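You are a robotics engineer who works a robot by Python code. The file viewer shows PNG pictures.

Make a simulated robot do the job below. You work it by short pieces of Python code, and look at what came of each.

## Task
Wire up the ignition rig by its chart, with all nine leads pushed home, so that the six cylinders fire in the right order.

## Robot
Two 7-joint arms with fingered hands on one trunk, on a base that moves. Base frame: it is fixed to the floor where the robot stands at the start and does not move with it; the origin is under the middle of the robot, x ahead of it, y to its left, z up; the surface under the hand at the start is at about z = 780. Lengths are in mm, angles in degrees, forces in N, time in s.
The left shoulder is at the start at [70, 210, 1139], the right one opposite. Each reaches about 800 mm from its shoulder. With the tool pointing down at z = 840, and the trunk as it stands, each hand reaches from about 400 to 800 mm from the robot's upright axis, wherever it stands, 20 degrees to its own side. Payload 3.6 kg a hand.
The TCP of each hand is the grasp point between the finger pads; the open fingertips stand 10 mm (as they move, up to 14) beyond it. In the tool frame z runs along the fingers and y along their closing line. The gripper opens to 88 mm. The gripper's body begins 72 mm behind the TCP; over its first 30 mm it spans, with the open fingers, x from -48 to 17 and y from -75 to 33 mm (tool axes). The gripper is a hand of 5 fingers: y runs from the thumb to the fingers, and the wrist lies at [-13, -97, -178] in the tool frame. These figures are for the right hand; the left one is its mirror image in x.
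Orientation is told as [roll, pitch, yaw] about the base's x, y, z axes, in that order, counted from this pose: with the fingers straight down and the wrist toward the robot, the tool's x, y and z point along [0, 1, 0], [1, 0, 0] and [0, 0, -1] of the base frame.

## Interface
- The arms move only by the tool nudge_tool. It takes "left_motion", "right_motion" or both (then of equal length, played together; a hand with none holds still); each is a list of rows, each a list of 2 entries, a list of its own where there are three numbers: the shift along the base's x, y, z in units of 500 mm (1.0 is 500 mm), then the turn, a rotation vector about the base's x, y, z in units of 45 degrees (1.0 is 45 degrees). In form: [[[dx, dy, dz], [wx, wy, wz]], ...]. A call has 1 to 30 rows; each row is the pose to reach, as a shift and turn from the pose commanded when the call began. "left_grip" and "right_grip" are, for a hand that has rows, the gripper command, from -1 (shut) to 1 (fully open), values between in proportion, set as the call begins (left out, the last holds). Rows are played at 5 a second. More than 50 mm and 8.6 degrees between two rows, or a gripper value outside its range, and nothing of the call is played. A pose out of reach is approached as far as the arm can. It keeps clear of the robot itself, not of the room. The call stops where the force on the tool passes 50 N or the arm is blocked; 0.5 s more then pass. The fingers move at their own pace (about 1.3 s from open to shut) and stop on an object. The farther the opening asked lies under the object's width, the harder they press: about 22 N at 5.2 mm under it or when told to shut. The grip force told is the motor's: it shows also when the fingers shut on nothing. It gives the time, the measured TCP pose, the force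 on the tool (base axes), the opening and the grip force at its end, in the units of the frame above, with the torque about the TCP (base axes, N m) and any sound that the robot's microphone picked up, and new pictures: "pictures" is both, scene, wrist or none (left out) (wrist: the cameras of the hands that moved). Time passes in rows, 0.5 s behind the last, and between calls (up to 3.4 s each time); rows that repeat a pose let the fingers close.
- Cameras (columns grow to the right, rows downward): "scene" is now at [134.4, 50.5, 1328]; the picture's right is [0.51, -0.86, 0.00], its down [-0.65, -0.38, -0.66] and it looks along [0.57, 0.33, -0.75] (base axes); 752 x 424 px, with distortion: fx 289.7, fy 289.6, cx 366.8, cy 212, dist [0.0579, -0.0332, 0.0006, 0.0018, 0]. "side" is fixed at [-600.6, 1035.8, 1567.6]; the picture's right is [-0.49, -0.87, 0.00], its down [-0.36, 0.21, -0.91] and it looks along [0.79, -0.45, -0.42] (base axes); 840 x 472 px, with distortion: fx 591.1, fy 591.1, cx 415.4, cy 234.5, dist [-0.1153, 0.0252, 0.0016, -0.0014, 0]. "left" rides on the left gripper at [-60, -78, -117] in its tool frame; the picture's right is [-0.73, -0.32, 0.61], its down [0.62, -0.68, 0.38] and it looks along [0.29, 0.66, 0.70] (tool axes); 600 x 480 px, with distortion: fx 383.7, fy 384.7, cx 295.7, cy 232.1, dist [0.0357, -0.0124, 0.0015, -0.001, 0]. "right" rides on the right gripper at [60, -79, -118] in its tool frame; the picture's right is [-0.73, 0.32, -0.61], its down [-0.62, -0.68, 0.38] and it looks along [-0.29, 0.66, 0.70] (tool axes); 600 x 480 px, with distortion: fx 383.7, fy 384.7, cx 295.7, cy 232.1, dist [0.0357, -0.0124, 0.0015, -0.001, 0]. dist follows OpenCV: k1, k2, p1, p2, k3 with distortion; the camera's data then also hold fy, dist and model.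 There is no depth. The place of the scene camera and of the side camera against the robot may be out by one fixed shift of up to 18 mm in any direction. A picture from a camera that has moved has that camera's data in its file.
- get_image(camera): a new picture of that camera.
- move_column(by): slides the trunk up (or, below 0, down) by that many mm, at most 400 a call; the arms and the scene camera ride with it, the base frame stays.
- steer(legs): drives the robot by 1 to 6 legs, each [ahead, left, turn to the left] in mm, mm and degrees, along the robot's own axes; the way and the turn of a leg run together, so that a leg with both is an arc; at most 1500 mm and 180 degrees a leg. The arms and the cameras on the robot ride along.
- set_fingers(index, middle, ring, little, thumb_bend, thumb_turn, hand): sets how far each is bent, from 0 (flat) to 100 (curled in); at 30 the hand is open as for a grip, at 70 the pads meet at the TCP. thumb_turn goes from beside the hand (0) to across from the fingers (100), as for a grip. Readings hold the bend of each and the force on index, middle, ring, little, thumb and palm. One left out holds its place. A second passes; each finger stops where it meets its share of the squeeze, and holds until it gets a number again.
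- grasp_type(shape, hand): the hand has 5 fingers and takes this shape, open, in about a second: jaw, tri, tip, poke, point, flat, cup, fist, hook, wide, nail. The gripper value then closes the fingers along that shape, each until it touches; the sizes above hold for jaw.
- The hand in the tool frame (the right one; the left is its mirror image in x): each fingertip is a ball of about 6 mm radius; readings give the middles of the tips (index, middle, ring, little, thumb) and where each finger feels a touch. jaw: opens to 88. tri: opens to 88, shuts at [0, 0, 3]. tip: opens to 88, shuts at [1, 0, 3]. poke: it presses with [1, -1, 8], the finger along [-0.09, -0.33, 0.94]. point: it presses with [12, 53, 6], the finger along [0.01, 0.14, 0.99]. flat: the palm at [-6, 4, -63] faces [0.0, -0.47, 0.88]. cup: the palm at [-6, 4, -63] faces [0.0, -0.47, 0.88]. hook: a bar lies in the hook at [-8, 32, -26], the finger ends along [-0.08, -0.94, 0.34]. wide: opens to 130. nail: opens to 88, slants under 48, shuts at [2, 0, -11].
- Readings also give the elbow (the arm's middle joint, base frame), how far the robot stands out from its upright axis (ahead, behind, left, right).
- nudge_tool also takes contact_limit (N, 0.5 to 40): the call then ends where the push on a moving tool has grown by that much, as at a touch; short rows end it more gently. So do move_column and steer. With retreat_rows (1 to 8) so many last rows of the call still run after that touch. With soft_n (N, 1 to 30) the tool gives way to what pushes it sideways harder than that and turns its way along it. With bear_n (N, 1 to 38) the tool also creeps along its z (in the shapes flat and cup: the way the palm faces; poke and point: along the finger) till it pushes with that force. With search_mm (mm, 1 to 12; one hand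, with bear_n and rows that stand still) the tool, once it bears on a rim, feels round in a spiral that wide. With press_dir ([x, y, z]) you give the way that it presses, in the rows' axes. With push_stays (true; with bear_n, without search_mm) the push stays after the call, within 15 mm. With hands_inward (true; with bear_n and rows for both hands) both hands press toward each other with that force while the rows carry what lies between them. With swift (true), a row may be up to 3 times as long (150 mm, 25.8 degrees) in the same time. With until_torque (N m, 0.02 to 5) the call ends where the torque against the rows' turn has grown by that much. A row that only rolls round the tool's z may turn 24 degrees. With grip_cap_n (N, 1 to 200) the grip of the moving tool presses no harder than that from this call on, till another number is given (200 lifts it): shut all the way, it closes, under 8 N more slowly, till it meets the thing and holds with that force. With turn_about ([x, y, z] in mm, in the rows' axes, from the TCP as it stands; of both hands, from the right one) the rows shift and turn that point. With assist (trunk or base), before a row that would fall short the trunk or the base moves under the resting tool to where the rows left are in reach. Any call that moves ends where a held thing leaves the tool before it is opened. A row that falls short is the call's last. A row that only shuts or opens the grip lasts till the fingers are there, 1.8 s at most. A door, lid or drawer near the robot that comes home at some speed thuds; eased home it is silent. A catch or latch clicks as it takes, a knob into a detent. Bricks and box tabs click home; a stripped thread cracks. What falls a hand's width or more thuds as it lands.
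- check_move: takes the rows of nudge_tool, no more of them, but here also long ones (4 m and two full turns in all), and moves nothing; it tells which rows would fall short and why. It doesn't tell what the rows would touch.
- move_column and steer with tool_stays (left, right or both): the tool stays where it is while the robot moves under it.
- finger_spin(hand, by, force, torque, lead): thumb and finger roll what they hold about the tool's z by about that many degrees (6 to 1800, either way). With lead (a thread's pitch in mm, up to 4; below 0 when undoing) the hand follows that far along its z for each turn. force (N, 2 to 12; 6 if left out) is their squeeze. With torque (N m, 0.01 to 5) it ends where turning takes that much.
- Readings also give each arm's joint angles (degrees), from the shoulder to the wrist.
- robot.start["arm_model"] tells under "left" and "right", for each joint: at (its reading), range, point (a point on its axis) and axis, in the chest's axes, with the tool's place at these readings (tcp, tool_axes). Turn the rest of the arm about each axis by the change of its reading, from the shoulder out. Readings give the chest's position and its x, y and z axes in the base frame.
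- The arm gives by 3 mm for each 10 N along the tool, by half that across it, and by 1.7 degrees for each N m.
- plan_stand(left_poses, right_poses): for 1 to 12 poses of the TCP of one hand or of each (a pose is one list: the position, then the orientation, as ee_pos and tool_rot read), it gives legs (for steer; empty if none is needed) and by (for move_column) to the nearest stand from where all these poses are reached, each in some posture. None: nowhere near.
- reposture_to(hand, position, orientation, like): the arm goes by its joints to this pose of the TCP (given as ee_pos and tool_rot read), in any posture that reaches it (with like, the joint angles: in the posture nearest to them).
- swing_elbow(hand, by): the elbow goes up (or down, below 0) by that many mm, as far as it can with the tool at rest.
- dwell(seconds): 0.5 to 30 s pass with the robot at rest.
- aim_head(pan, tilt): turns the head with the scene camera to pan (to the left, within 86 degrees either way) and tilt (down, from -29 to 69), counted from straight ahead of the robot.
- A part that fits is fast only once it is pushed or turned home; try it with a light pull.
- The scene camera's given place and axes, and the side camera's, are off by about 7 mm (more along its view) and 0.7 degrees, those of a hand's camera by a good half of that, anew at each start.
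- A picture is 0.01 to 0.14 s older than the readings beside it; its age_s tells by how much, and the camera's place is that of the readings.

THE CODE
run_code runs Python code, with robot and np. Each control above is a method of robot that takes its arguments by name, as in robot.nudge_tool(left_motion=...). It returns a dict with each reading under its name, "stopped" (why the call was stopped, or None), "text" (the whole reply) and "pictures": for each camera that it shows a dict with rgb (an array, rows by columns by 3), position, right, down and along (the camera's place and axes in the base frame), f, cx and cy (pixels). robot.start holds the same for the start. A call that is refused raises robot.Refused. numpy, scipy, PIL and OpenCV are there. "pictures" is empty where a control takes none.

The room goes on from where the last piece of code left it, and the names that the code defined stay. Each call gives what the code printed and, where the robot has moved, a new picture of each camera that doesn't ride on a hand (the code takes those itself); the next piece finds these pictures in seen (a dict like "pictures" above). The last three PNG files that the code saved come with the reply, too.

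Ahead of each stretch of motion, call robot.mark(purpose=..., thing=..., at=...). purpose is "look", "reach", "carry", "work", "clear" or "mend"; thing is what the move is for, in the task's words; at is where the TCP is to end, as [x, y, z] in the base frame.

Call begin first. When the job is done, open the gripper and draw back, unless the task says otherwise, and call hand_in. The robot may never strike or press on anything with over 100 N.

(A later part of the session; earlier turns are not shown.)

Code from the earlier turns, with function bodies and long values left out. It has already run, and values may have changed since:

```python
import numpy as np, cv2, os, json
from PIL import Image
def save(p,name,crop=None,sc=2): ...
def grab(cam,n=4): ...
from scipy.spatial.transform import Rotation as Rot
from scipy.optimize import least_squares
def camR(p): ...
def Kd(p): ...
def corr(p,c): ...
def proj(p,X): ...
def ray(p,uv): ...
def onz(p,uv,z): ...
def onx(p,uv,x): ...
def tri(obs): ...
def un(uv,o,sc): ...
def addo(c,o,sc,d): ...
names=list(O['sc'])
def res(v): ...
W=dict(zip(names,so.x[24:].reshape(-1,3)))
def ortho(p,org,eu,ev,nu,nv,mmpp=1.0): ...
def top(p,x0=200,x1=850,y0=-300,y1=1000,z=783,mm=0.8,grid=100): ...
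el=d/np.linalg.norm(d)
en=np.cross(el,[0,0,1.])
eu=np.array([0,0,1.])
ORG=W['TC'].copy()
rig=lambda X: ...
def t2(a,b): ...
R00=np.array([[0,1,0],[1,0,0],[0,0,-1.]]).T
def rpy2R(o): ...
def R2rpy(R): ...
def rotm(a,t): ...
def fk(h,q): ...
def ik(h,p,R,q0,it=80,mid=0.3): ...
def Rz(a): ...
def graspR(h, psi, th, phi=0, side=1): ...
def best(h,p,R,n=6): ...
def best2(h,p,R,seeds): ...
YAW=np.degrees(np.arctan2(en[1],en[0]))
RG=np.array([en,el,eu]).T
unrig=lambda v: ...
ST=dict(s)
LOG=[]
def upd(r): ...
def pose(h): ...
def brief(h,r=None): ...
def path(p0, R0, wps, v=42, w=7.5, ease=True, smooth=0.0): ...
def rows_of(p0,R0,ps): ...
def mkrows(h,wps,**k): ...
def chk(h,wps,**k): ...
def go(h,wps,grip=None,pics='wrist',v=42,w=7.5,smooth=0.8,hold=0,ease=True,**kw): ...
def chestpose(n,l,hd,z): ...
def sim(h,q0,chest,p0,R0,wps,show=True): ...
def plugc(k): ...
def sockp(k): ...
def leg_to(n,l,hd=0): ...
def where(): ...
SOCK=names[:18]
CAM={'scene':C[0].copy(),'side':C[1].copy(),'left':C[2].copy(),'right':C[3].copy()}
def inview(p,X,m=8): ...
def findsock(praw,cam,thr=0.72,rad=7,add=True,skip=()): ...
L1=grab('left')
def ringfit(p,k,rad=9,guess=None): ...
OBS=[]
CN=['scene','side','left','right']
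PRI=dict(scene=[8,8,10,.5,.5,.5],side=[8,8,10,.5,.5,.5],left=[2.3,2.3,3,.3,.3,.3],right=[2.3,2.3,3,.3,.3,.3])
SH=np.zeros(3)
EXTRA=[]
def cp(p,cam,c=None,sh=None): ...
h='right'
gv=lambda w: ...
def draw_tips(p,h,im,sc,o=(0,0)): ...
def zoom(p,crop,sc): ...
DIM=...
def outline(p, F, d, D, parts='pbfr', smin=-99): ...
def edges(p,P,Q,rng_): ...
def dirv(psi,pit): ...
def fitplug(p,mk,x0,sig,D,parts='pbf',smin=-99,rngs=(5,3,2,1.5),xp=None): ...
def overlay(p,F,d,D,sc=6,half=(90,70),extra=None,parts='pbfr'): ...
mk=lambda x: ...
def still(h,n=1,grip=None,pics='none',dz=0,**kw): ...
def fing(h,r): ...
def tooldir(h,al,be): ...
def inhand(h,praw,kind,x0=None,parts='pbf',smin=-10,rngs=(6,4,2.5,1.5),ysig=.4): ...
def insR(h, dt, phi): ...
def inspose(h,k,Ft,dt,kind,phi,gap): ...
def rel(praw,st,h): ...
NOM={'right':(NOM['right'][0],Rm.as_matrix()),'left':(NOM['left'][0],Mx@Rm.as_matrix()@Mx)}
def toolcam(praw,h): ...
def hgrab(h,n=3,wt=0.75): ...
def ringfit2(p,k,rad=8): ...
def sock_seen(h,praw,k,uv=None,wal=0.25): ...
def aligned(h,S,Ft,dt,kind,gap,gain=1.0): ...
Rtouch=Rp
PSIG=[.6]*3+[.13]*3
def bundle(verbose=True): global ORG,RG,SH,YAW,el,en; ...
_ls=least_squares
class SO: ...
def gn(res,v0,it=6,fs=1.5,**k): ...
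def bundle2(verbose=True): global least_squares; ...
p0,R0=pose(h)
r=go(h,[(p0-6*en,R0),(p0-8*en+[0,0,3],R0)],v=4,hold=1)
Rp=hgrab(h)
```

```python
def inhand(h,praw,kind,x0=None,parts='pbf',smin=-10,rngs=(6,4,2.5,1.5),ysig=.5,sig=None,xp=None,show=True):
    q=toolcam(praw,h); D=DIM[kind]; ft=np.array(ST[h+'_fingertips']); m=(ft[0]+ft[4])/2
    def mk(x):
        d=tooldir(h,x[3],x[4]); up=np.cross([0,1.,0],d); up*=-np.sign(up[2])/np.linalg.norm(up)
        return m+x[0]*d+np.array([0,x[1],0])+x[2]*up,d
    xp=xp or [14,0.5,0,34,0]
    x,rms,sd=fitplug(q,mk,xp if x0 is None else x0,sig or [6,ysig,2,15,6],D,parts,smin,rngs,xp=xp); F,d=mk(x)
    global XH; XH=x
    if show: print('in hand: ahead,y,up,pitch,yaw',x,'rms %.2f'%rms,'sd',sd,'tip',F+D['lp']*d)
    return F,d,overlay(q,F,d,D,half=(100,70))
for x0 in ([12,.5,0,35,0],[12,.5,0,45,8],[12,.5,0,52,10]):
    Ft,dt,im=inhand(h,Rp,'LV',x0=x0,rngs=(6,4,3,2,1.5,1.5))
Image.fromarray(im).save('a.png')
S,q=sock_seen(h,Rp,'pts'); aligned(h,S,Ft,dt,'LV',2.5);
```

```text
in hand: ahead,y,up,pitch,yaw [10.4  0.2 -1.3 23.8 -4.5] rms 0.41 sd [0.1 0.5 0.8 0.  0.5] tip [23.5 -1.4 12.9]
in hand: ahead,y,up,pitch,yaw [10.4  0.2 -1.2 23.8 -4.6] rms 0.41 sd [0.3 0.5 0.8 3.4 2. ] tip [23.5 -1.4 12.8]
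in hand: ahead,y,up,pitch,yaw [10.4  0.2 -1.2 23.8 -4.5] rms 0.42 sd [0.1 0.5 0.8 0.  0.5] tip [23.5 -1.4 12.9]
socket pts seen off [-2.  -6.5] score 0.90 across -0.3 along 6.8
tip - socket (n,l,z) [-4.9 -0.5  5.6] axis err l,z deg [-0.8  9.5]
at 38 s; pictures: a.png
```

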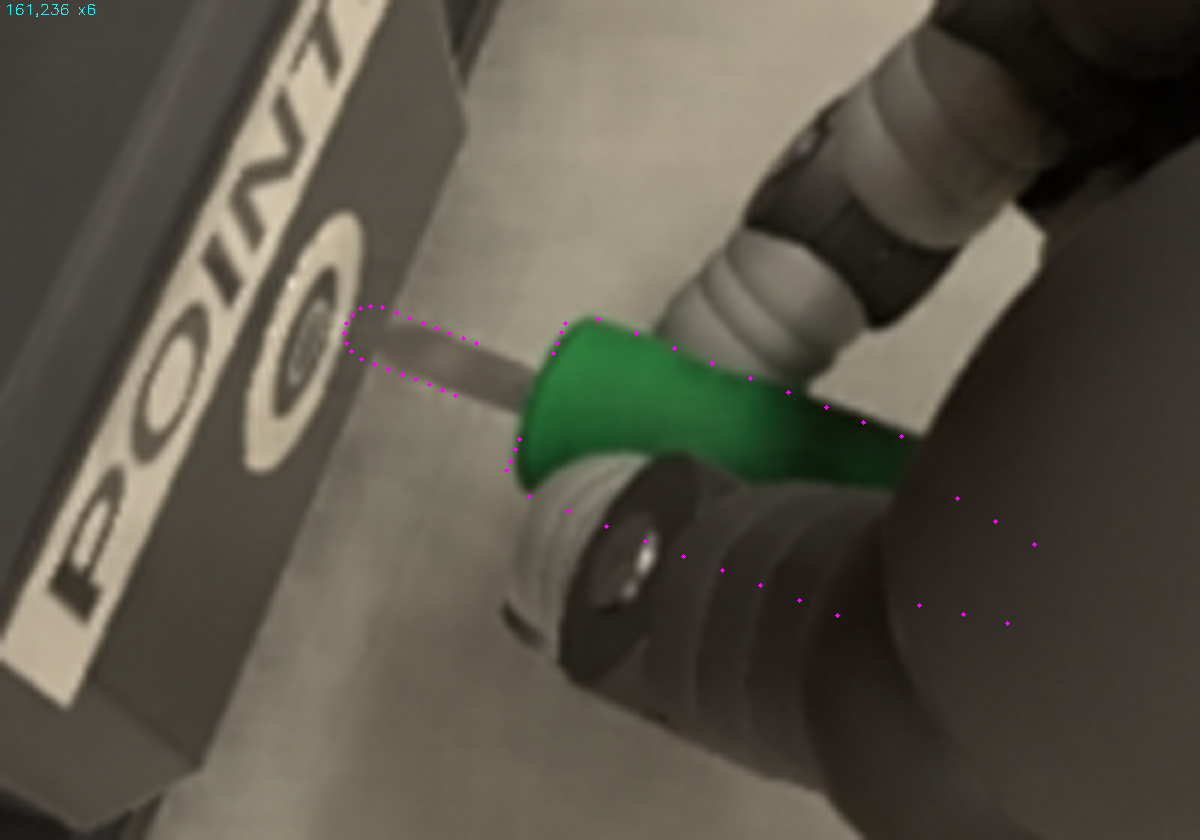

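```python
def camat(h,p0,R0):
    q=toolcam((Rp if h=='right' else L1),h); q['position']=p0+R0@q['position']; q['right'],q['down'],q['along']=camR(q)@R0.T; return q
def chest():
    return np.array(ST['chest position']),np.array(ST['chest axes']).T
def obspose(h,camrig,yaw,pitch,roll=0):
    sg=1 if h=='left' else -1
    R=Rz(YAW+sg*yaw)@Rot.from_euler('y',-pitch,degrees=True).as_matrix()@Rot.from_euler('x',sg*roll,degrees=True).as_matrix()@R00
    return unrig(camrig)-R@NOM[h][0],R
pL,RL=pose('left')
for cam_,yw,pt,rl in (((-260,330,1000),-60,25,0),((-260,330,1000),-45,25,-20),((-240,300,980),-40,30,-30),((-240,300,980),-30,20,-35)):
    p_,R_=obspose('left',cam_,yw,pt,rl); q=camat('left',p_,R_)
    print(yw,pt,rl,'tcp',rig(p_),[proj(q,W[k])[0].round().tolist() for k in ('pts','T5','T1','c5','c3')])
    sim('left',ST['left_joint angles'],chest(),pL,RL,[(p_,R_)])
```

```text
-60 25 0 tcp [-147.6  254.9  926.5] [[367.0, 163.0], [325.0, 174.0], [278.0, 126.0], [384.0, 83.0], [288.0, 322.0]]
[-147.6  254.9  926.5] err 0.0 worst 0.0 margin 47 [ 30.  43. -47.  94.  91. -34. -48.] elbow [ 203.  403. -196.]
-45 25 -20 tcp [-159.1  251.6  914.4] [[370.0, 174.0], [327.0, 171.0], [299.0, 108.0], [413.0, 104.0], [245.0, 298.0]]
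[-159.1  251.6  914.4] err 0.0 worst 0.0 margin 42 [ 23.  39. -39.  90.  97. -39. -41.] elbow [ 189.  387. -219.]
-40 30 -30 tcp [-141.8  208.3  905.2] [[370.0, 220.0], [324.0, 209.0], [303.0, 139.0], [423.0, 156.0], [207.0, 338.0]]
[-141.8  208.3  905.2] err 0.0 worst 0.0 margin 36 [ 21.  25. -30.  79. 100. -45. -50.] elbow [ 196.  327. -254.]
-30 20 -35 tcp [-146.4  224.5  884. ] [[394.0, 164.0], [349.0, 145.0], [339.0, 66.0], [463.0, 103.0], [216.0, 255.0]]
[-146.4  224.5  884. ] err 0.0 worst 0.0 margin 44 [ 23.  31. -38.  81.  96. -37. -31.] elbow [ 194.  351. -242.]
at 38 s; pictures: none, as the robot has not moved
```

```python
pO,RO=obspose('left',(-270,320,995),-45,25,-20)
rc=chk('left',[(pO,RO)])
robot.mark(purpose='look',thing='green plug at POINTS, seen from the side',at=pO.tolist())
r=go('left',[(pO,RO)],hold=1)
Lp=hgrab('left',4); save(Lp,'a.png')
c=proj(cp(Lp,'left'),W['pts'])[0]; print(c); x0,y0=int(c[0]-30),int(c[1]-35); save(Lp,'b.png',(x0,y0,x0+90,y0+80),12); print(x0,y0)
Rp=hgrab('right'); save(Rp,'c.png',(190,265,320,345),10); brief('right')
```

```text
15 rows: every row is in reach
left fingertips at the last pose, as now bent (base frame): [[477.0, 563.0, 930.0], [487.0, 572.0, 925.0], [496.0, 583.0, 924.0], [500.0, 601.0, 932.0], [405.0, 616.0, 888.0]]
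t 42.1 stop None | left [441.7, 590.7, 909.5] [-20.2, -25.1, -33.6] F [-0.1, -0.6, 0.7] T [-0.01, 0.02, 0.0] w 87.4 g 0.0 q [ 27.  44. -50.  93. 101. -30. -40.]
[356.2 178.8]
326 143
t 42.1 stop None | right [644.4, 305.3, 816.6] [32.5, 15.0, -81.5] F [-0.1, -1.3, -0.1] T [0.0, 0.0, 0.02] w 10.8 g 10.2 q [ 57.  24. -89.  58.  29. -66. 164.]
at 42 s; pictures: scene, side, a.png, b.png, c.png
```

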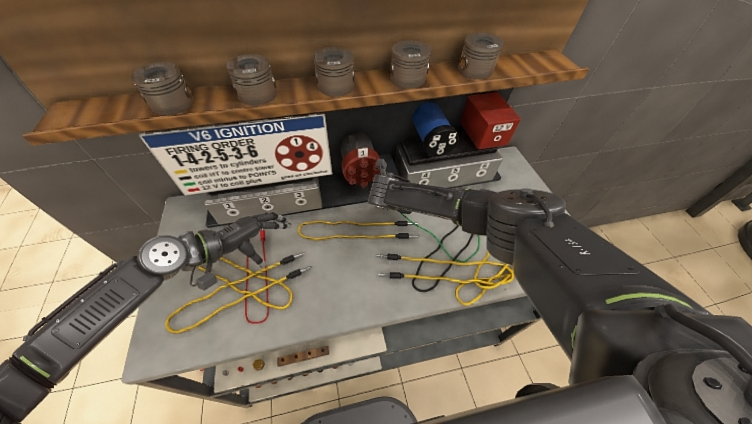

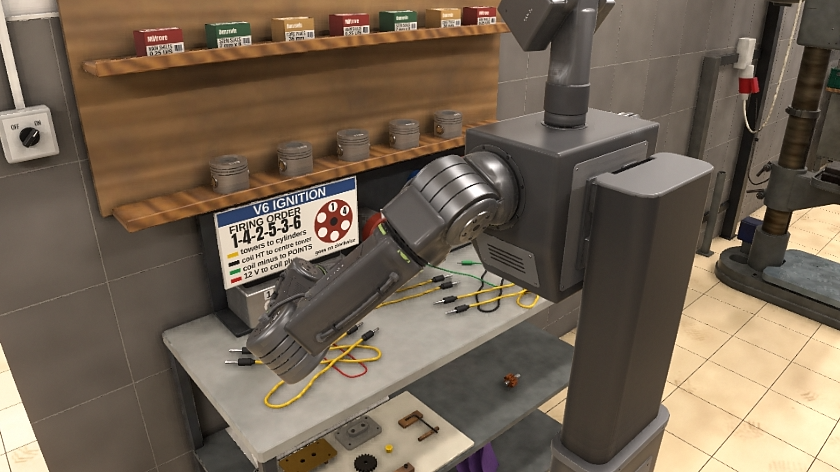

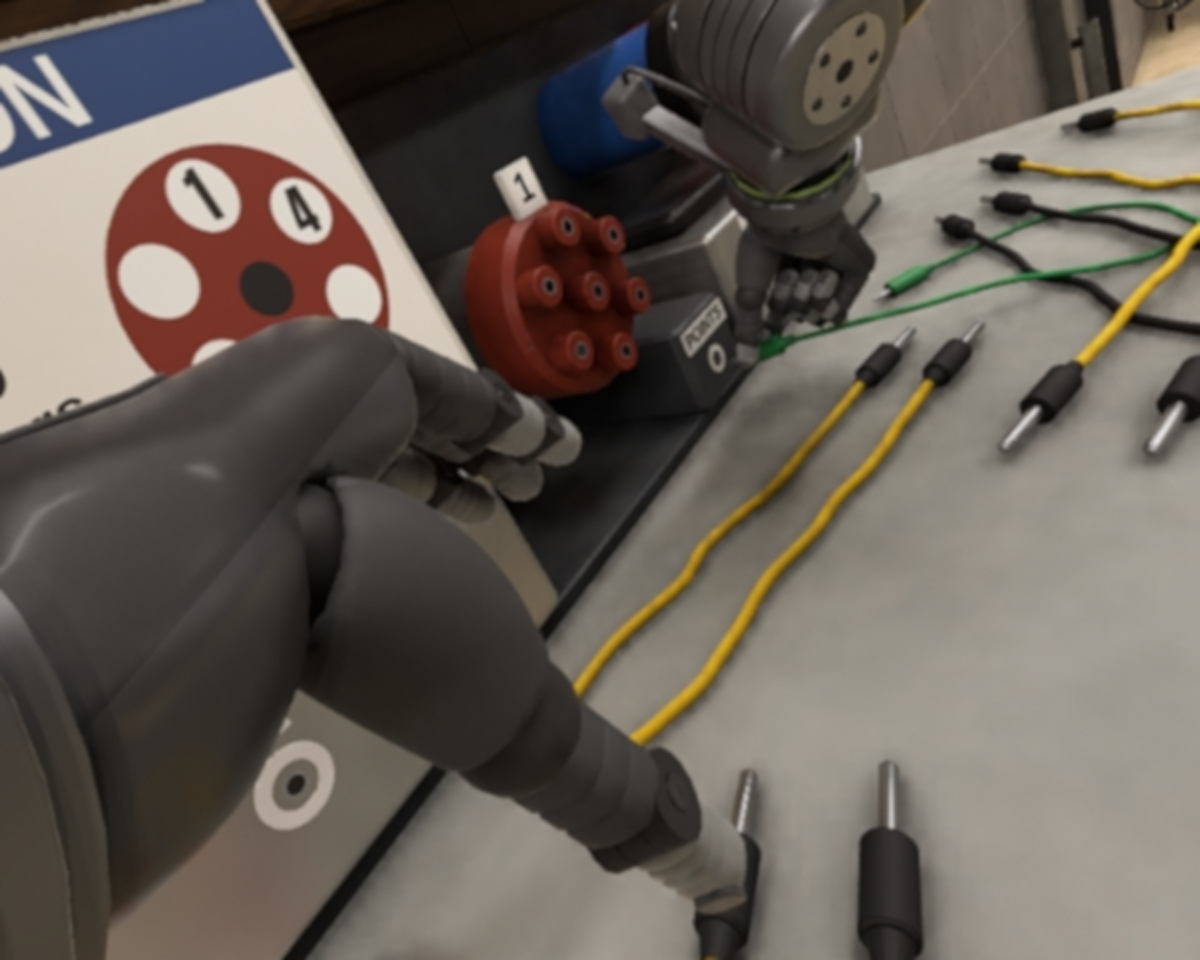

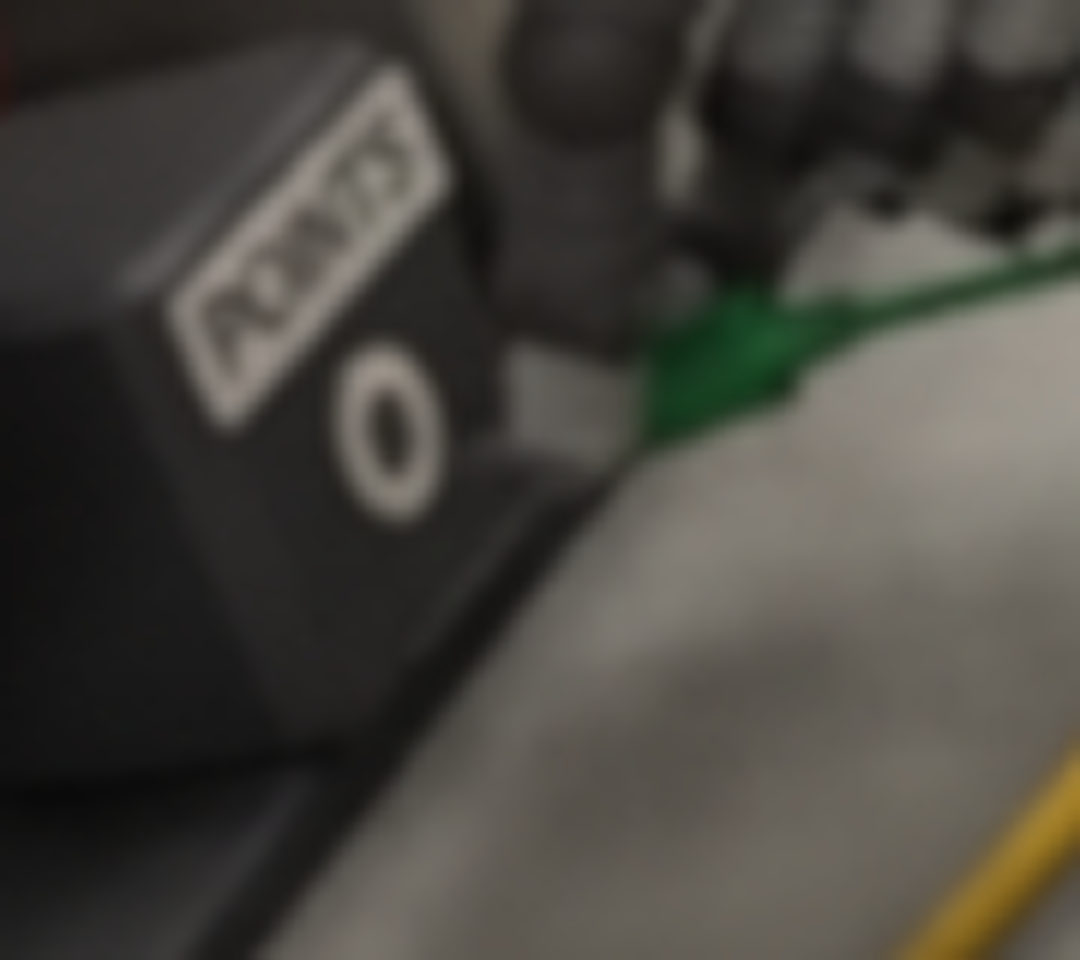

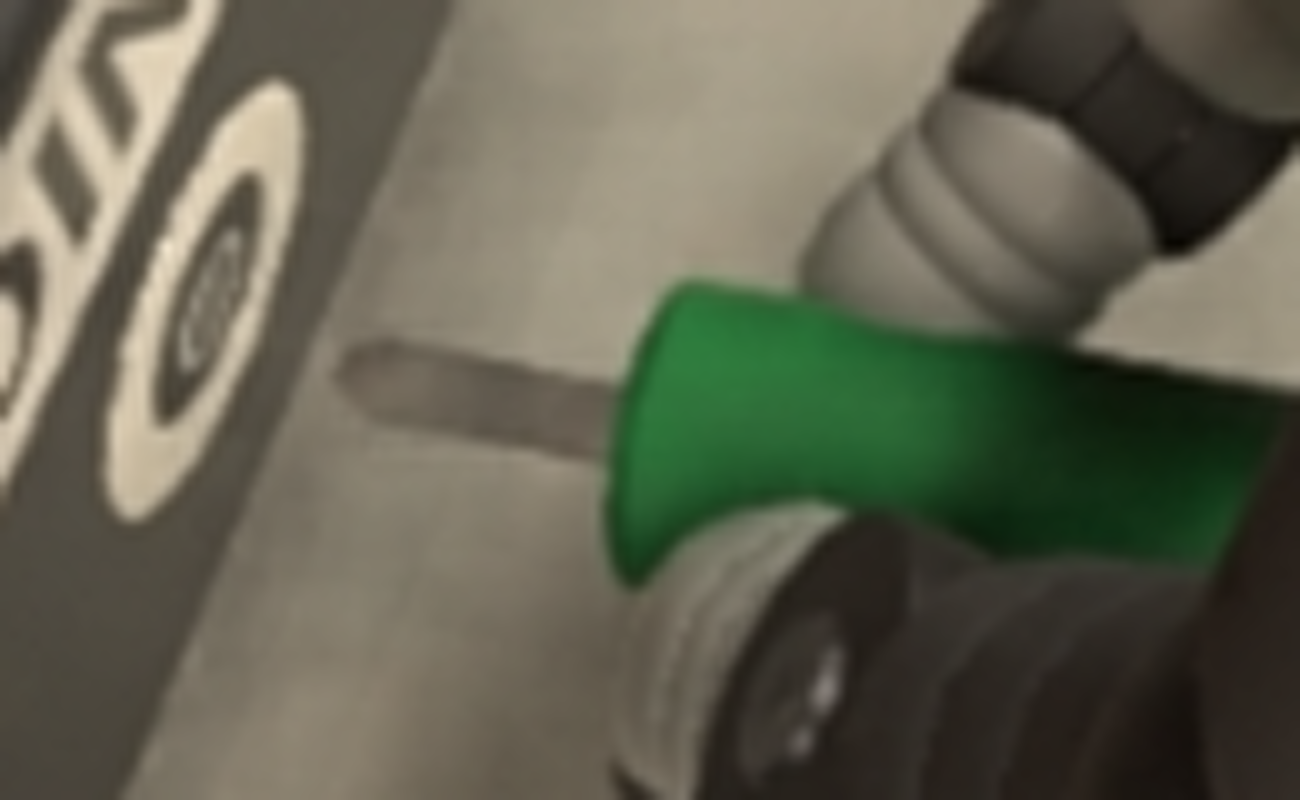

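```python
print(ST['right_fingertips'],LOG[-1].get('right_touch'))
Rp2=hgrab('right'); a=zoom(Rp,(190,265,320,345),5); b=zoom(Rp2,(190,265,320,345),5); print(np.abs(a.astype(int)-b).mean())
T=findsock(Lp,'left',rad=8,thr=.8)
T=findsock(Rp2,'right',rad=10,thr=.8)
bundle2()
Lp=hgrab('left',12)
def stretch(im,g=0.6):
    f=im.astype(float)/255; f=f**g; f=(f-f.min())/(f.max()-f.min()); return (f*255).astype(np.uint8)
Image.fromarray(stretch(zoom(Lp,(345,160,425,200),18))).save('a.png'); Image.fromarray(np.hstack([a,b])).save('b.png')
```

```text
[[0.9, 9.3, 2.2], [-7.4, -0.9, -49.3], [-20.7, -3.7, -55.7], [-31.1, -4.6, -60.3], [0.3, -8.7, 1.9]] [[1.0, 6.9, 2.0], None, None, None, [0.3, -4.9, 2.0]]
2.064848717948718
left c2(-2.8,-2.5|0.96) pts(-4.2,-2.0|0.93) T1(-3.5,-0.8|0.96) T4(-3.5,-1.0|0.95) T2(-3.8,-1.0|0.92) T5(-3.8,-1.2|0.94) T3(-3.2,-1.0|0.96) T6(-3.2,-1.0|0.96) TC(-3.5,-1.0|0.96)
right c4(-3.8,-3.2|0.91) pts(-1.2,-3.5|0.92) T2(0.0,-1.5|0.97)
rms 0.44 yaw 11.52 ORG [656.8 391.4   0. ] SH [ -2.  -11.8   0.4] sd TC [0.7 0.7 0.6]
scene [3.86, 2.12, -6.67, 0.84, -0.85, -0.19] sd [3.25, 4.27, 4.51, 0.19, 0.14, 0.13]
side [4.75, 6.83, 0.6, -0.11, -0.09, 0.21] sd [4.27, 4.14, 2.78, 0.19, 0.19, 0.17]
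left [0.06, 0.57, -7.86, -0.01, 0.11, -0.12] sd [1.09, 1.05, 0.96, 0.13, 0.11, 0.1]
right [2.31, -3.2, -2.08, 0.09, -0.46, 0.39] sd [0.8, 0.74, 0.74, 0.11, 0.1, 0.11]
pose resid [0.2 0.  0.6 0.3 0.1 0.1 0.1 0.6 0.5 0.2 0.3 0.4] [0.1 0.1 0.7 0.9 0.3 0.5 0.7 0.5 1.  0.3 0.7 0.7]
{'c1': [0.0, 359.8, 837.1], 'c2': [-0.0, 269.7, 837.1], 'c3': [0.0, 179.9, 837.1], 'c4': [-0.1, -180.1, 837.1], 'c5': [-0.0, -270.3, 837.1], 'c6': [0.0, -360.4, 837.1], 'pts': [0.2, -80.1, 815.1], 'minus': [0.1, -178.9, 978.9], 'plus': [0.0, -231.1, 978.9], 'HT': [0.0, -205.0, 951.0], 'V12': [0.0, -360.2, 967.1], 'T1': [-0.0, -0.0, 941.7], 'T4': [0.0, -32.8, 922.7], 'T2': [-0.0, -32.9, 884.8], 'T5': [0.0, -0.0, 865.8], 'T3': [0.0, 32.9, 884.8], 'T6': [0.0, 32.9, 922.7], 'TC': [0.0, 0.0, 903.7]}
z [('A1', (788.0), (786.0)), ('A2', (787.0), (785.0)), ('B1', (788.0), (782.0)), ('B2', (789.0), (784.0)), ('G1', (787.0), (783.0)), ('G2', (786.0), (784.0)), ('K1', (788.0), (787.0)), ('K2', (785.0), (788.0))]
at 42 s; pictures: a.png, b.png
```

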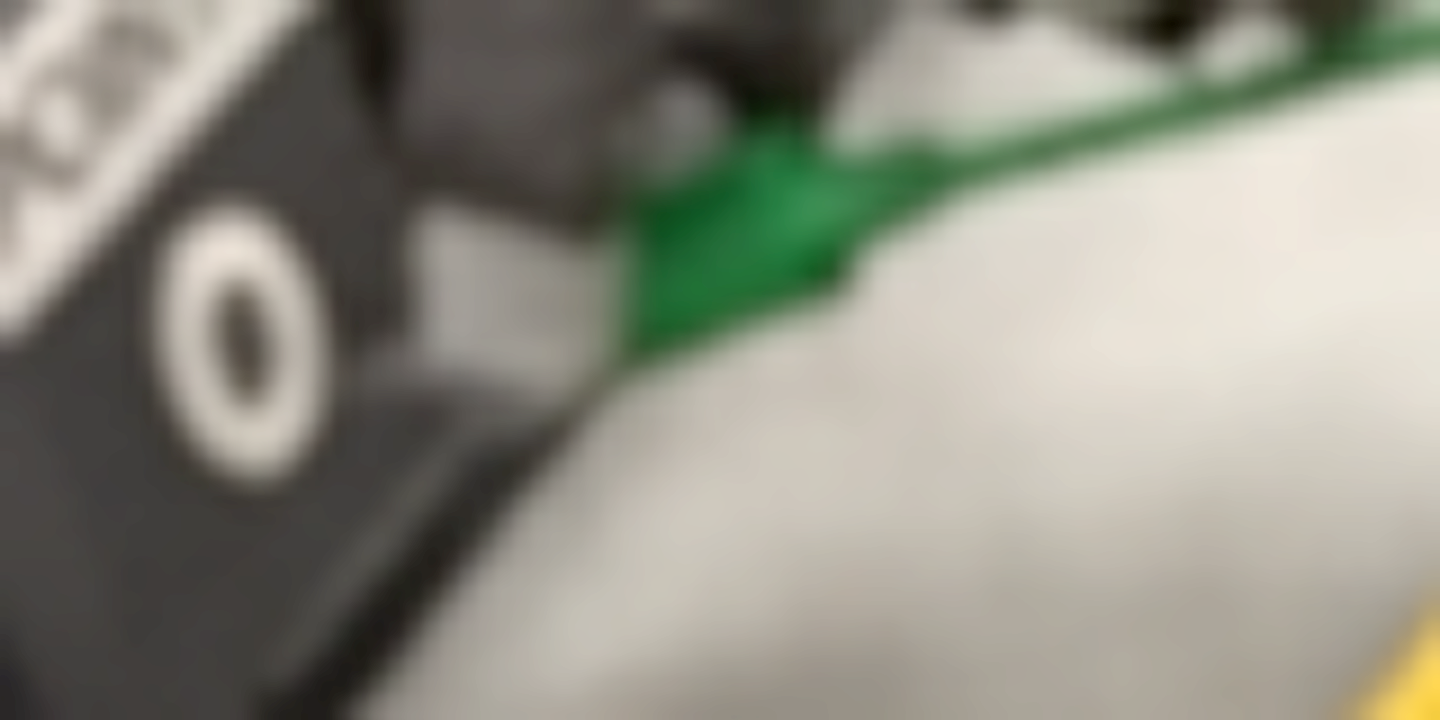

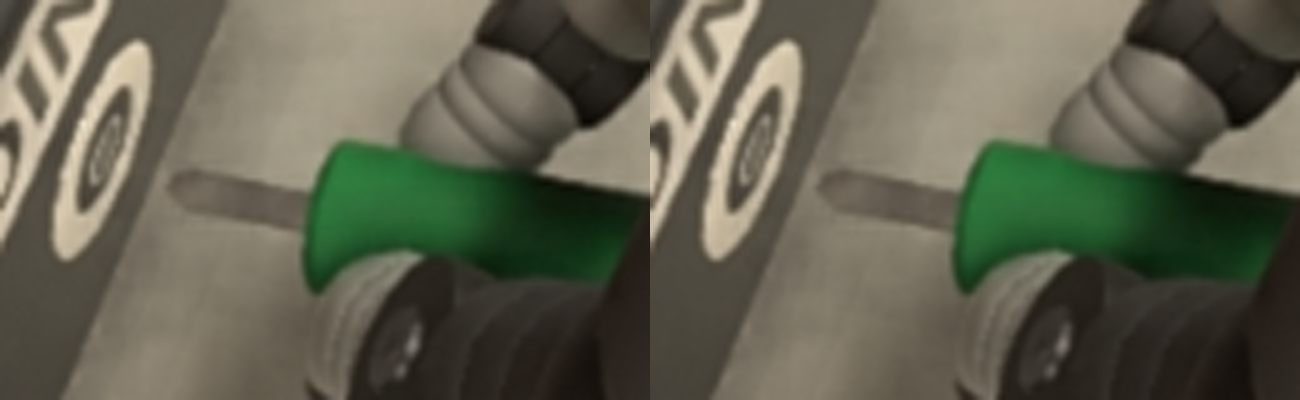

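```python
PRI['left']=[2.3,2.3,5,.3,.3,.3]; PRI['right']=[2.3,2.3,5,.3,.3,.3]; bundle2()
def anchor(q,k,uv=None):
    # shift camera across its ray so that socket k projects where it is seen
    if uv is None: uv,off,mx,t=ringfit(q,k,8); 
    v=ray(q,uv); d=W[k]-q['position']; sh=d-v*(d@v); q=dict(q); q['position']=q['position']+sh; return q,sh
def tcpcam(h,praw):
    p0,R0=pose(h); q=toolcam(praw,h); q['position']=p0+R0@q['position']; q['right'],q['down'],q['along']=camR(q)@R0.T; return q
qR,shR=anchor(tcpcam('right',Rp2),'pts'); qL,shL=anchor(cp(Lp,'left'),'pts'); print(RG.T@shR,RG.T@shL)
tR=un((332,372),(190,265),10); bR=un((610,422),(190,265),10); tL=un((350,382),(345,160),18); bL=un((950,178),(345,160),18)
tip=tri([(qR,tR),(qL,tL)]); print('tip',RG.T@(tip-W['pts']),proj(qL,tip)-tL)
ax=np.cross(np.cross(ray(qR,tR),ray(qR,bR)),np.cross(ray(qL,tL),ray(qL,bL))); ax*=np.sign(ax@en)/np.linalg.norm(ax); print('axis',RG.T@ax*57.3)
p0,R0=pose('right'); tt=R0.T@(tip-shR-p0); dd=R0.T@ax; print('tool tip',tt,'pitch',np.degrees(np.arctan2(dd[2],dd[0])),'yaw',np.degrees(np.arcsin(dd[1])),'at grasp',tt-dd*25)
Ft,dt,im=inhand('right',Rp2,'LV',x0=[11.5,.5,0,42,0],xp=[12,.5,0,42,0],rngs=(4,3,2,1.5,1.5)); 
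im2=overlay(qL,tip-13.5*ax,ax,DIM['LV'],sc=14,half=(40,25)); Image.fromarray(im).save('a.png'); Image.fromarray(stretch(im2)).save('b.png')
```

```text
rms 0.43 yaw 11.52 ORG [656.7 391.5   0. ] SH [ -2.1 -11.8   0.5] sd TC [0.7 0.7 0.6]
scene [3.94, 2.16, -6.85, 0.84, -0.84, -0.19] sd [3.26, 4.27, 4.52, 0.19, 0.14, 0.13]
side [4.9, 6.95, 0.17, -0.11, -0.09, 0.21] sd [4.27, 4.14, 2.8, 0.19, 0.19, 0.17]
left [0.08, 0.54, -8.14, -0.01, 0.12, -0.12] sd [1.09, 1.05, 0.98, 0.13, 0.11, 0.1]
right [2.4, -3.2, -2.25, 0.09, -0.46, 0.39] sd [0.8, 0.74, 0.75, 0.11, 0.1, 0.11]
pose resid [0.2 0.  0.6 0.3 0.1 0.1 0.2 0.6 0.5 0.1 0.3 0.4] [0.1 0.1 0.7 0.9 0.3 0.4 0.7 0.5 1.  0.3 0.6 0.7]
{'c1': [0.0, 359.8, 837.2], 'c2': [-0.0, 269.8, 837.2], 'c3': [0.0, 180.0, 837.2], 'c4': [-0.1, -180.1, 837.2], 'c5': [-0.0, -270.3, 837.2], 'c6': [0.0, -360.4, 837.2], 'pts': [0.2, -80.1, 815.1], 'minus': [0.1, -178.9, 979.1], 'plus': [0.0, -231.1, 979.0], 'HT': [0.0, -205.0, 951.1], 'V12': [0.0, -360.3, 967.2], 'T1': [-0.0, -0.0, 941.8], 'T4': [0.0, -32.8, 922.8], 'T2': [-0.0, -32.9, 884.9], 'T5': [0.0, -0.0, 865.9], 'T3': [0.0, 32.9, 884.9], 'T6': [0.0, 32.9, 922.8], 'TC': [0.0, 0.0, 903.9]}
z [('A1', (788.0), (786.0)), ('A2', (787.0), (785.0)), ('B1', (788.0), (782.0)), ('B2', (789.0), (784.0)), ('G1', (787.0), (783.0)), ('G2', (786.0), (784.0)), ('K1', (788.0), (787.0)), ('K2', (785.0), (788.0))]
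[ 0.4  0.6 -0. ] [0.7 0.3 0.3]
tip [-5.6 -0.5 -5.1] [[-0.8  0.3]]
axis [56.7  5.8 -6. ]
tool tip [16.  -0.3 18.3] pitch 40.68402963119413 yaw -6.9213325775954795 at grasp [-2.8  2.7  2.2]
in hand: ahead,y,up,pitch,yaw [10.8 -0.4 -0.5 25.5 -7.5] rms 0.54 sd [0.2 0.7 1.2 1.8 0. ] tip [22.2 -3.2 12.9]
at 42 s; pictures: a.png, b.png
```

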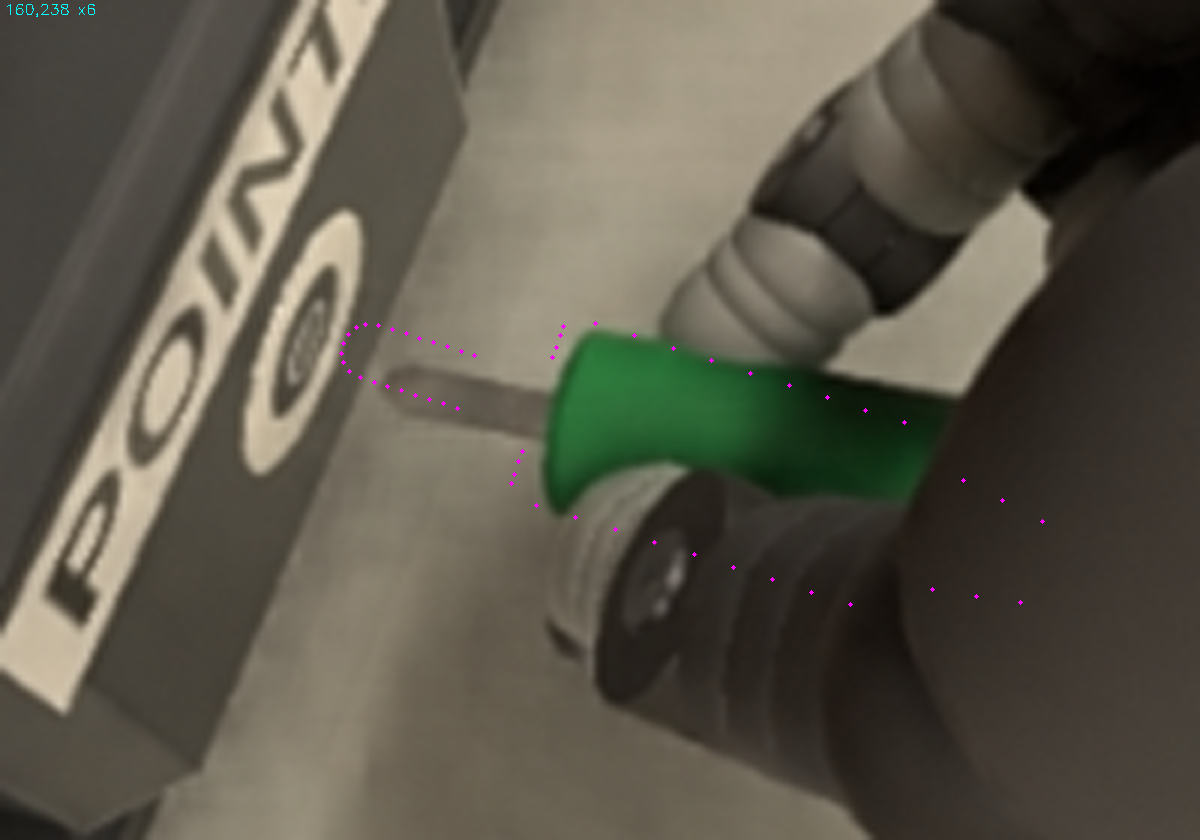

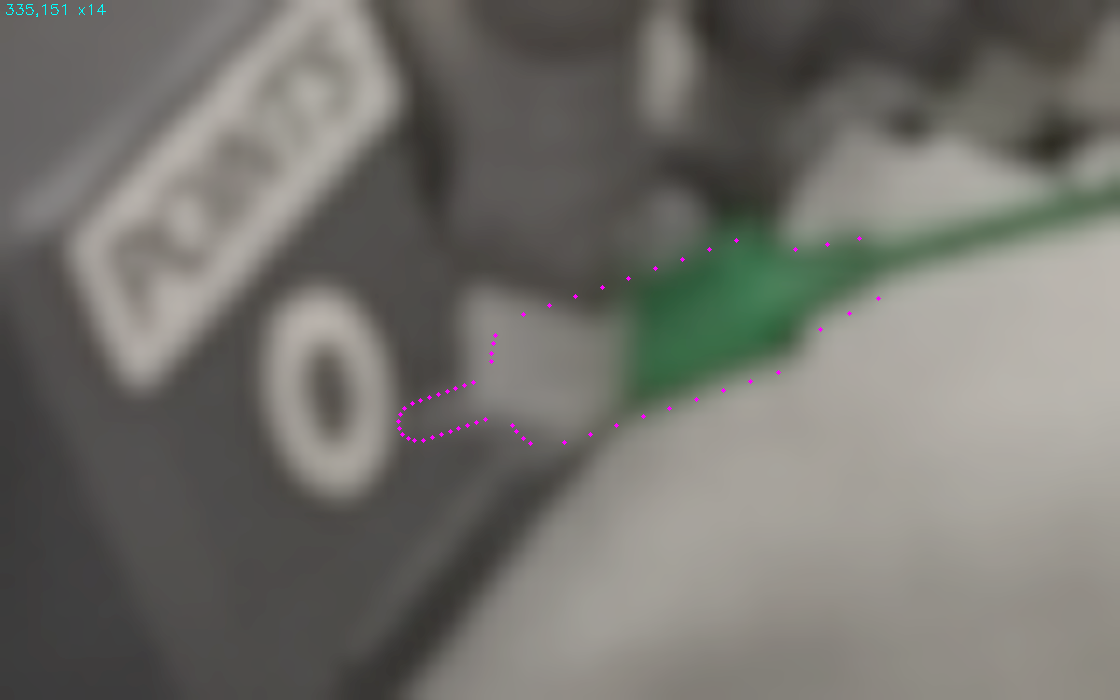

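```python
def correct(h,k,tip,ax,gap,gain=1.0,dl=(0,0)):
    p0,R0=pose(h); dR=Rot.from_rotvec(gain*np.cross(ax,en)).as_matrix(); tgt=W[k]-gap*en+dl[0]*el+dl[1]*eu
    return tgt+dR@(p0-tip),dR@R0
h='right'; ax2=RG@np.array([56.7,5.8,-7]); ax2/=np.linalg.norm(ax2)
pa,Ra=correct(h,'pts',tip,ax2,2.2,0.9)
robot.mark(purpose='mend',thing='green lead into POINTS',at=pa.tolist())
r=go(h,[(pa,Ra)],v=4,w=3,hold=1); fing(h,r)
Rp=hgrab('right'); Lp=hgrab('left',10)
Image.fromarray(stretch(zoom(Lp,(345,160,425,200),18))).save('a.png'); save(Rp,'b.png',(190,265,320,345),10)
```

```text
t 43.6 stop None | right [646.9, 307.5, 817.8] [39.0, 15.5, -85.1] F [0.5, -1.3, -0.1] T [0.01, 0.01, -0.01] w 10.2 g 9.2 q [ 53.  23. -84.  59.  20. -69. 173.]
tips [0.9, 9.3, 2.2] [1.1, -8.9, 1.9] ff [8.5, 0.1, 0.0, 0.0, 8.3, 0.0] touch [[1.5, 7.0, 2.8], None, None, None, [0.9, -4.8, 2.5]] []
at 44 s; pictures: scene, side, a.png, b.png
```

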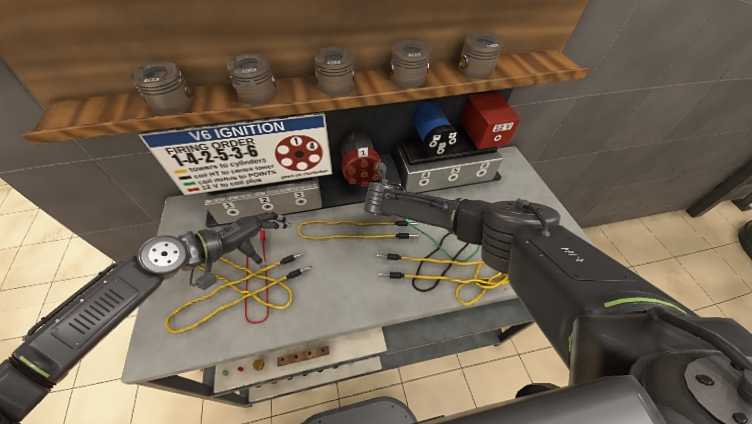

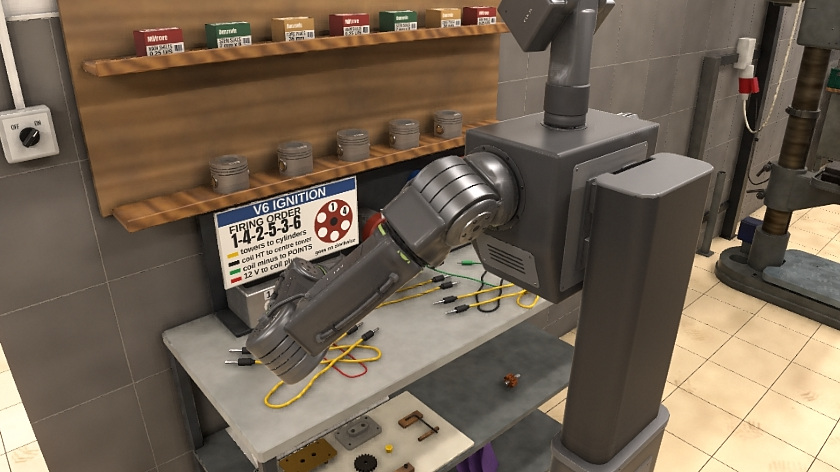

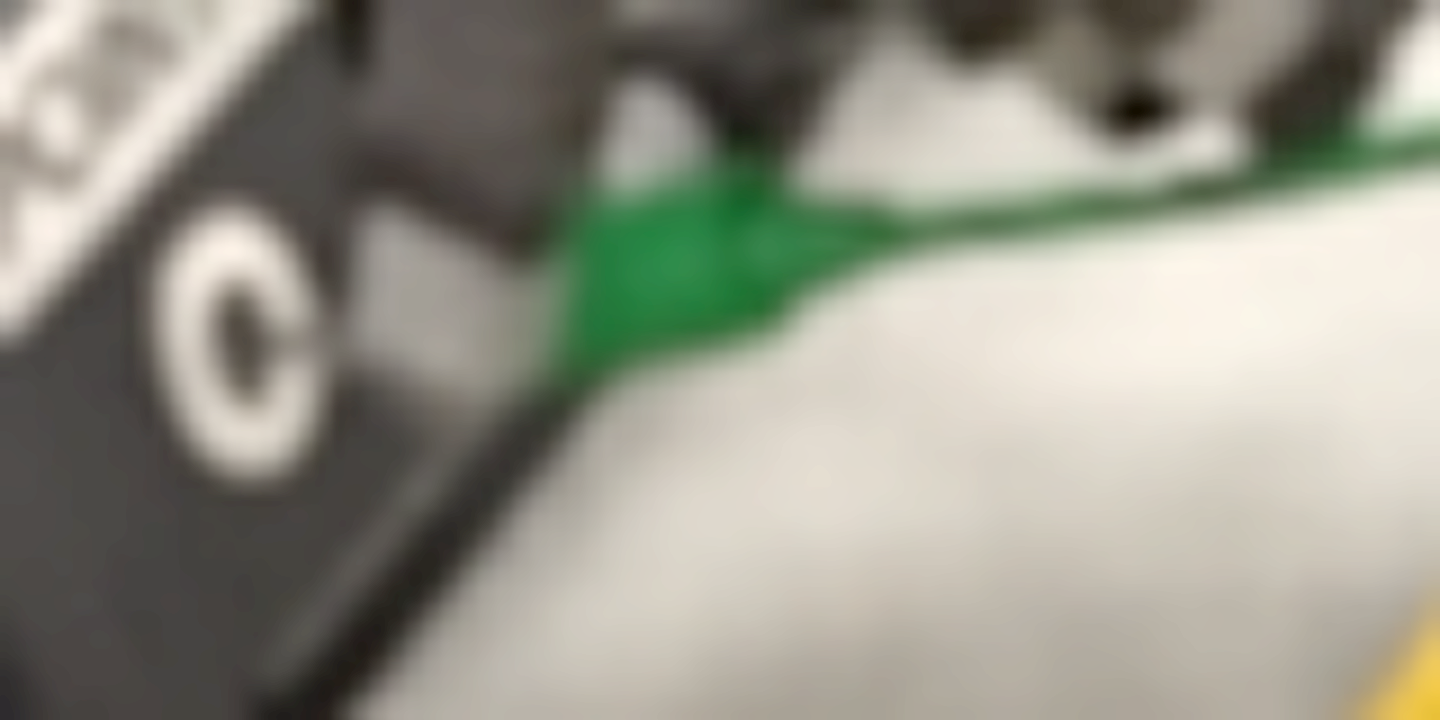

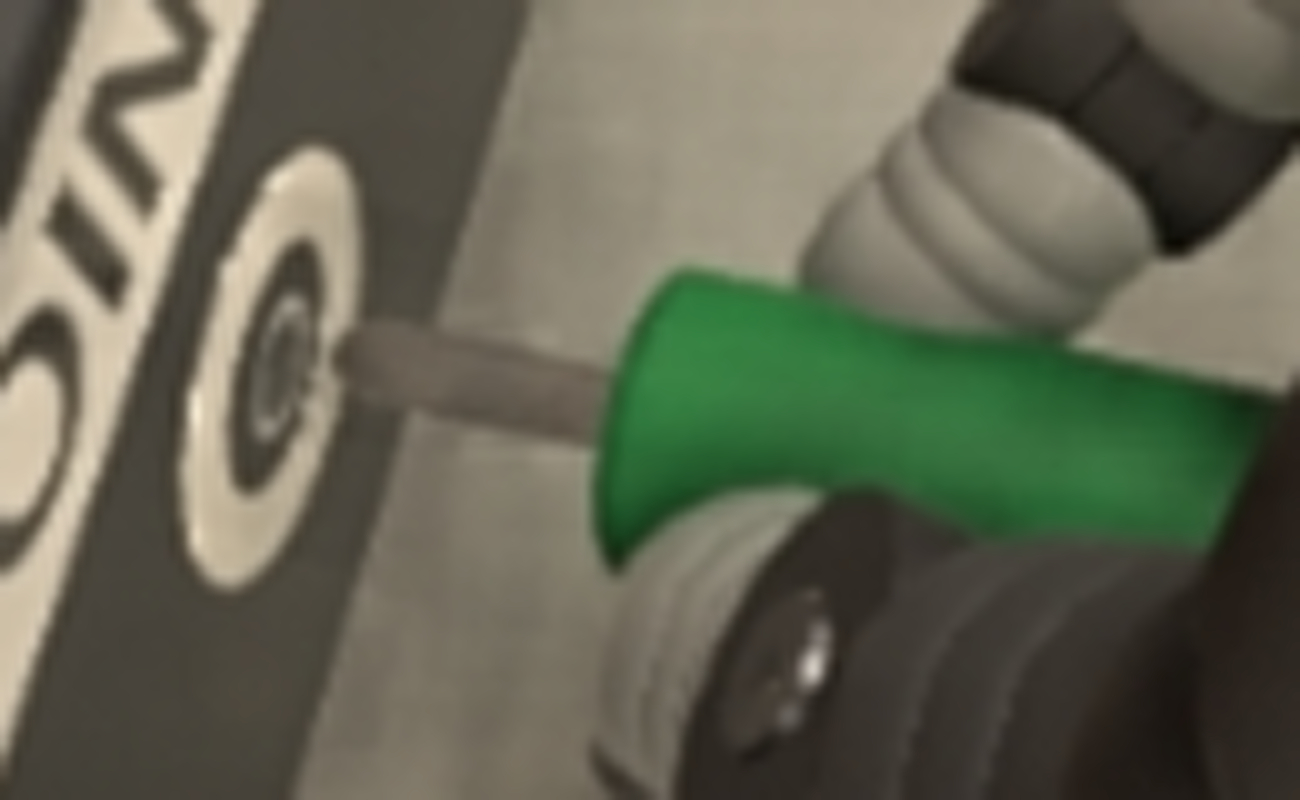

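```python
def stereo(h,k,Hp,Op,tH,bH,tO,bO,uvH=None,uvO=None):
    o='left' if h=='right' else 'right'
    qH,shH=anchor(tcpcam(h,Hp),k,uvH); qO,shO=anchor(tcpcam(o,Op),k,uvO)
    nO=np.cross(ray(qO,tO),ray(qO,bO)); v=ray(qH,tH); tip=qH['position']+v*((qO['position']-qH['position'])@nO)/(v@nO)
    ax=np.cross(np.cross(v,ray(qH,bH)),nO); ax*=np.sign(ax@en)/np.linalg.norm(ax)
    p0,R0=pose(h); tt=R0.T@(tip-shH-p0); dd=R0.T@ax
    print('anchor shifts',RG.T@shH,RG.T@shO,'| tip-socket',RG.T@(tip-W[k]),'axis l,z',(RG.T@ax*57.3)[1:],'obs px resid',proj(qO,tip)[0]-tO)
    print('tool tip',tt,'pitch %.1f yaw %.1f'%(np.degrees(np.arctan2(dd[2],abs(dd[0]))),np.degrees(np.arcsin(dd[1]))))
    return tip,ax
tip,ax=stereo('right','pts',Rp,Lp,un((335,352),(190,265),10),un((600,408),(190,265),10),un((272,347),(345,160),18),un((900,228),(345,160),18))
```

```text
anchor shifts [-0.3  0.5 -0.2] [1.2 0.6 0.5] | tip-socket [-1.7 -1.6 -1.6] axis l,z [-1.6 -1.2] obs px resid [ 0.4 -0.1]
tool tip [16.9  0.  19.1] pitch 41.5 yaw -4.5
at 44 s; pictures: none, as the robot has not moved
```

```python
p0,R0=pose(h); pin0=p0.copy(); o=1.4*el+1.4*eu
robot.mark(purpose='work',thing='green lead into POINTS',at=(p0+o+15.5*en).tolist())
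ps=[(p0+o*.8,R0),(p0+o+.5*en,R0)]+[(p0+o+t*en,R0) for t in np.arange(1.5,19,1.5)]
r=upd(robot.nudge_tool(right_motion=rows_of(p0,R0,ps),contact_limit=7)); brief(h); fing(h,r); print('moved',RG.T@(pose(h)[0]-pin0),'F rig',RG.T@ST[h+'_wrist_force']); print([l for l in r['text'].split('\n') if 'sound' in l or 'click' in l])
Rp=hgrab('right'); Lp=hgrab('left',6)
Image.fromarray(stretch(zoom(Lp,(345,160,425,200),18))).save('a.png'); save(Rp,'b.png',(190,265,320,345),10)
```

```text
t 46.8 stop stopped in row 13 (right hand): the force on the tool changed by as much as was asked; the commanded pose now lies on the row's line, as far along as the tool got | right [656.9, 311.2, 821.1] [39.1, 15.4, -85.2] F [-3.1, -1.0, -0.7] T [0.0, 0.05, -0.05] w 8.0 g 22.6 q [ 50.  20. -75.  55.  15. -69. 167.]
tips [0.5, 10.1, 2.6] [-0.6, -6.4, 0.5] ff [20.5, 0.1, 0.1, 0.0, 19.5, 0.0] touch [[1.6, 9.0, 3.1], None, None, None, [-0.4, -3.2, 2.8]] []
moved [10.5  1.6  3.3] F rig [-3.2 -0.4 -0.7]
[]
at 47 s; pictures: scene, side, a.png, b.png
```

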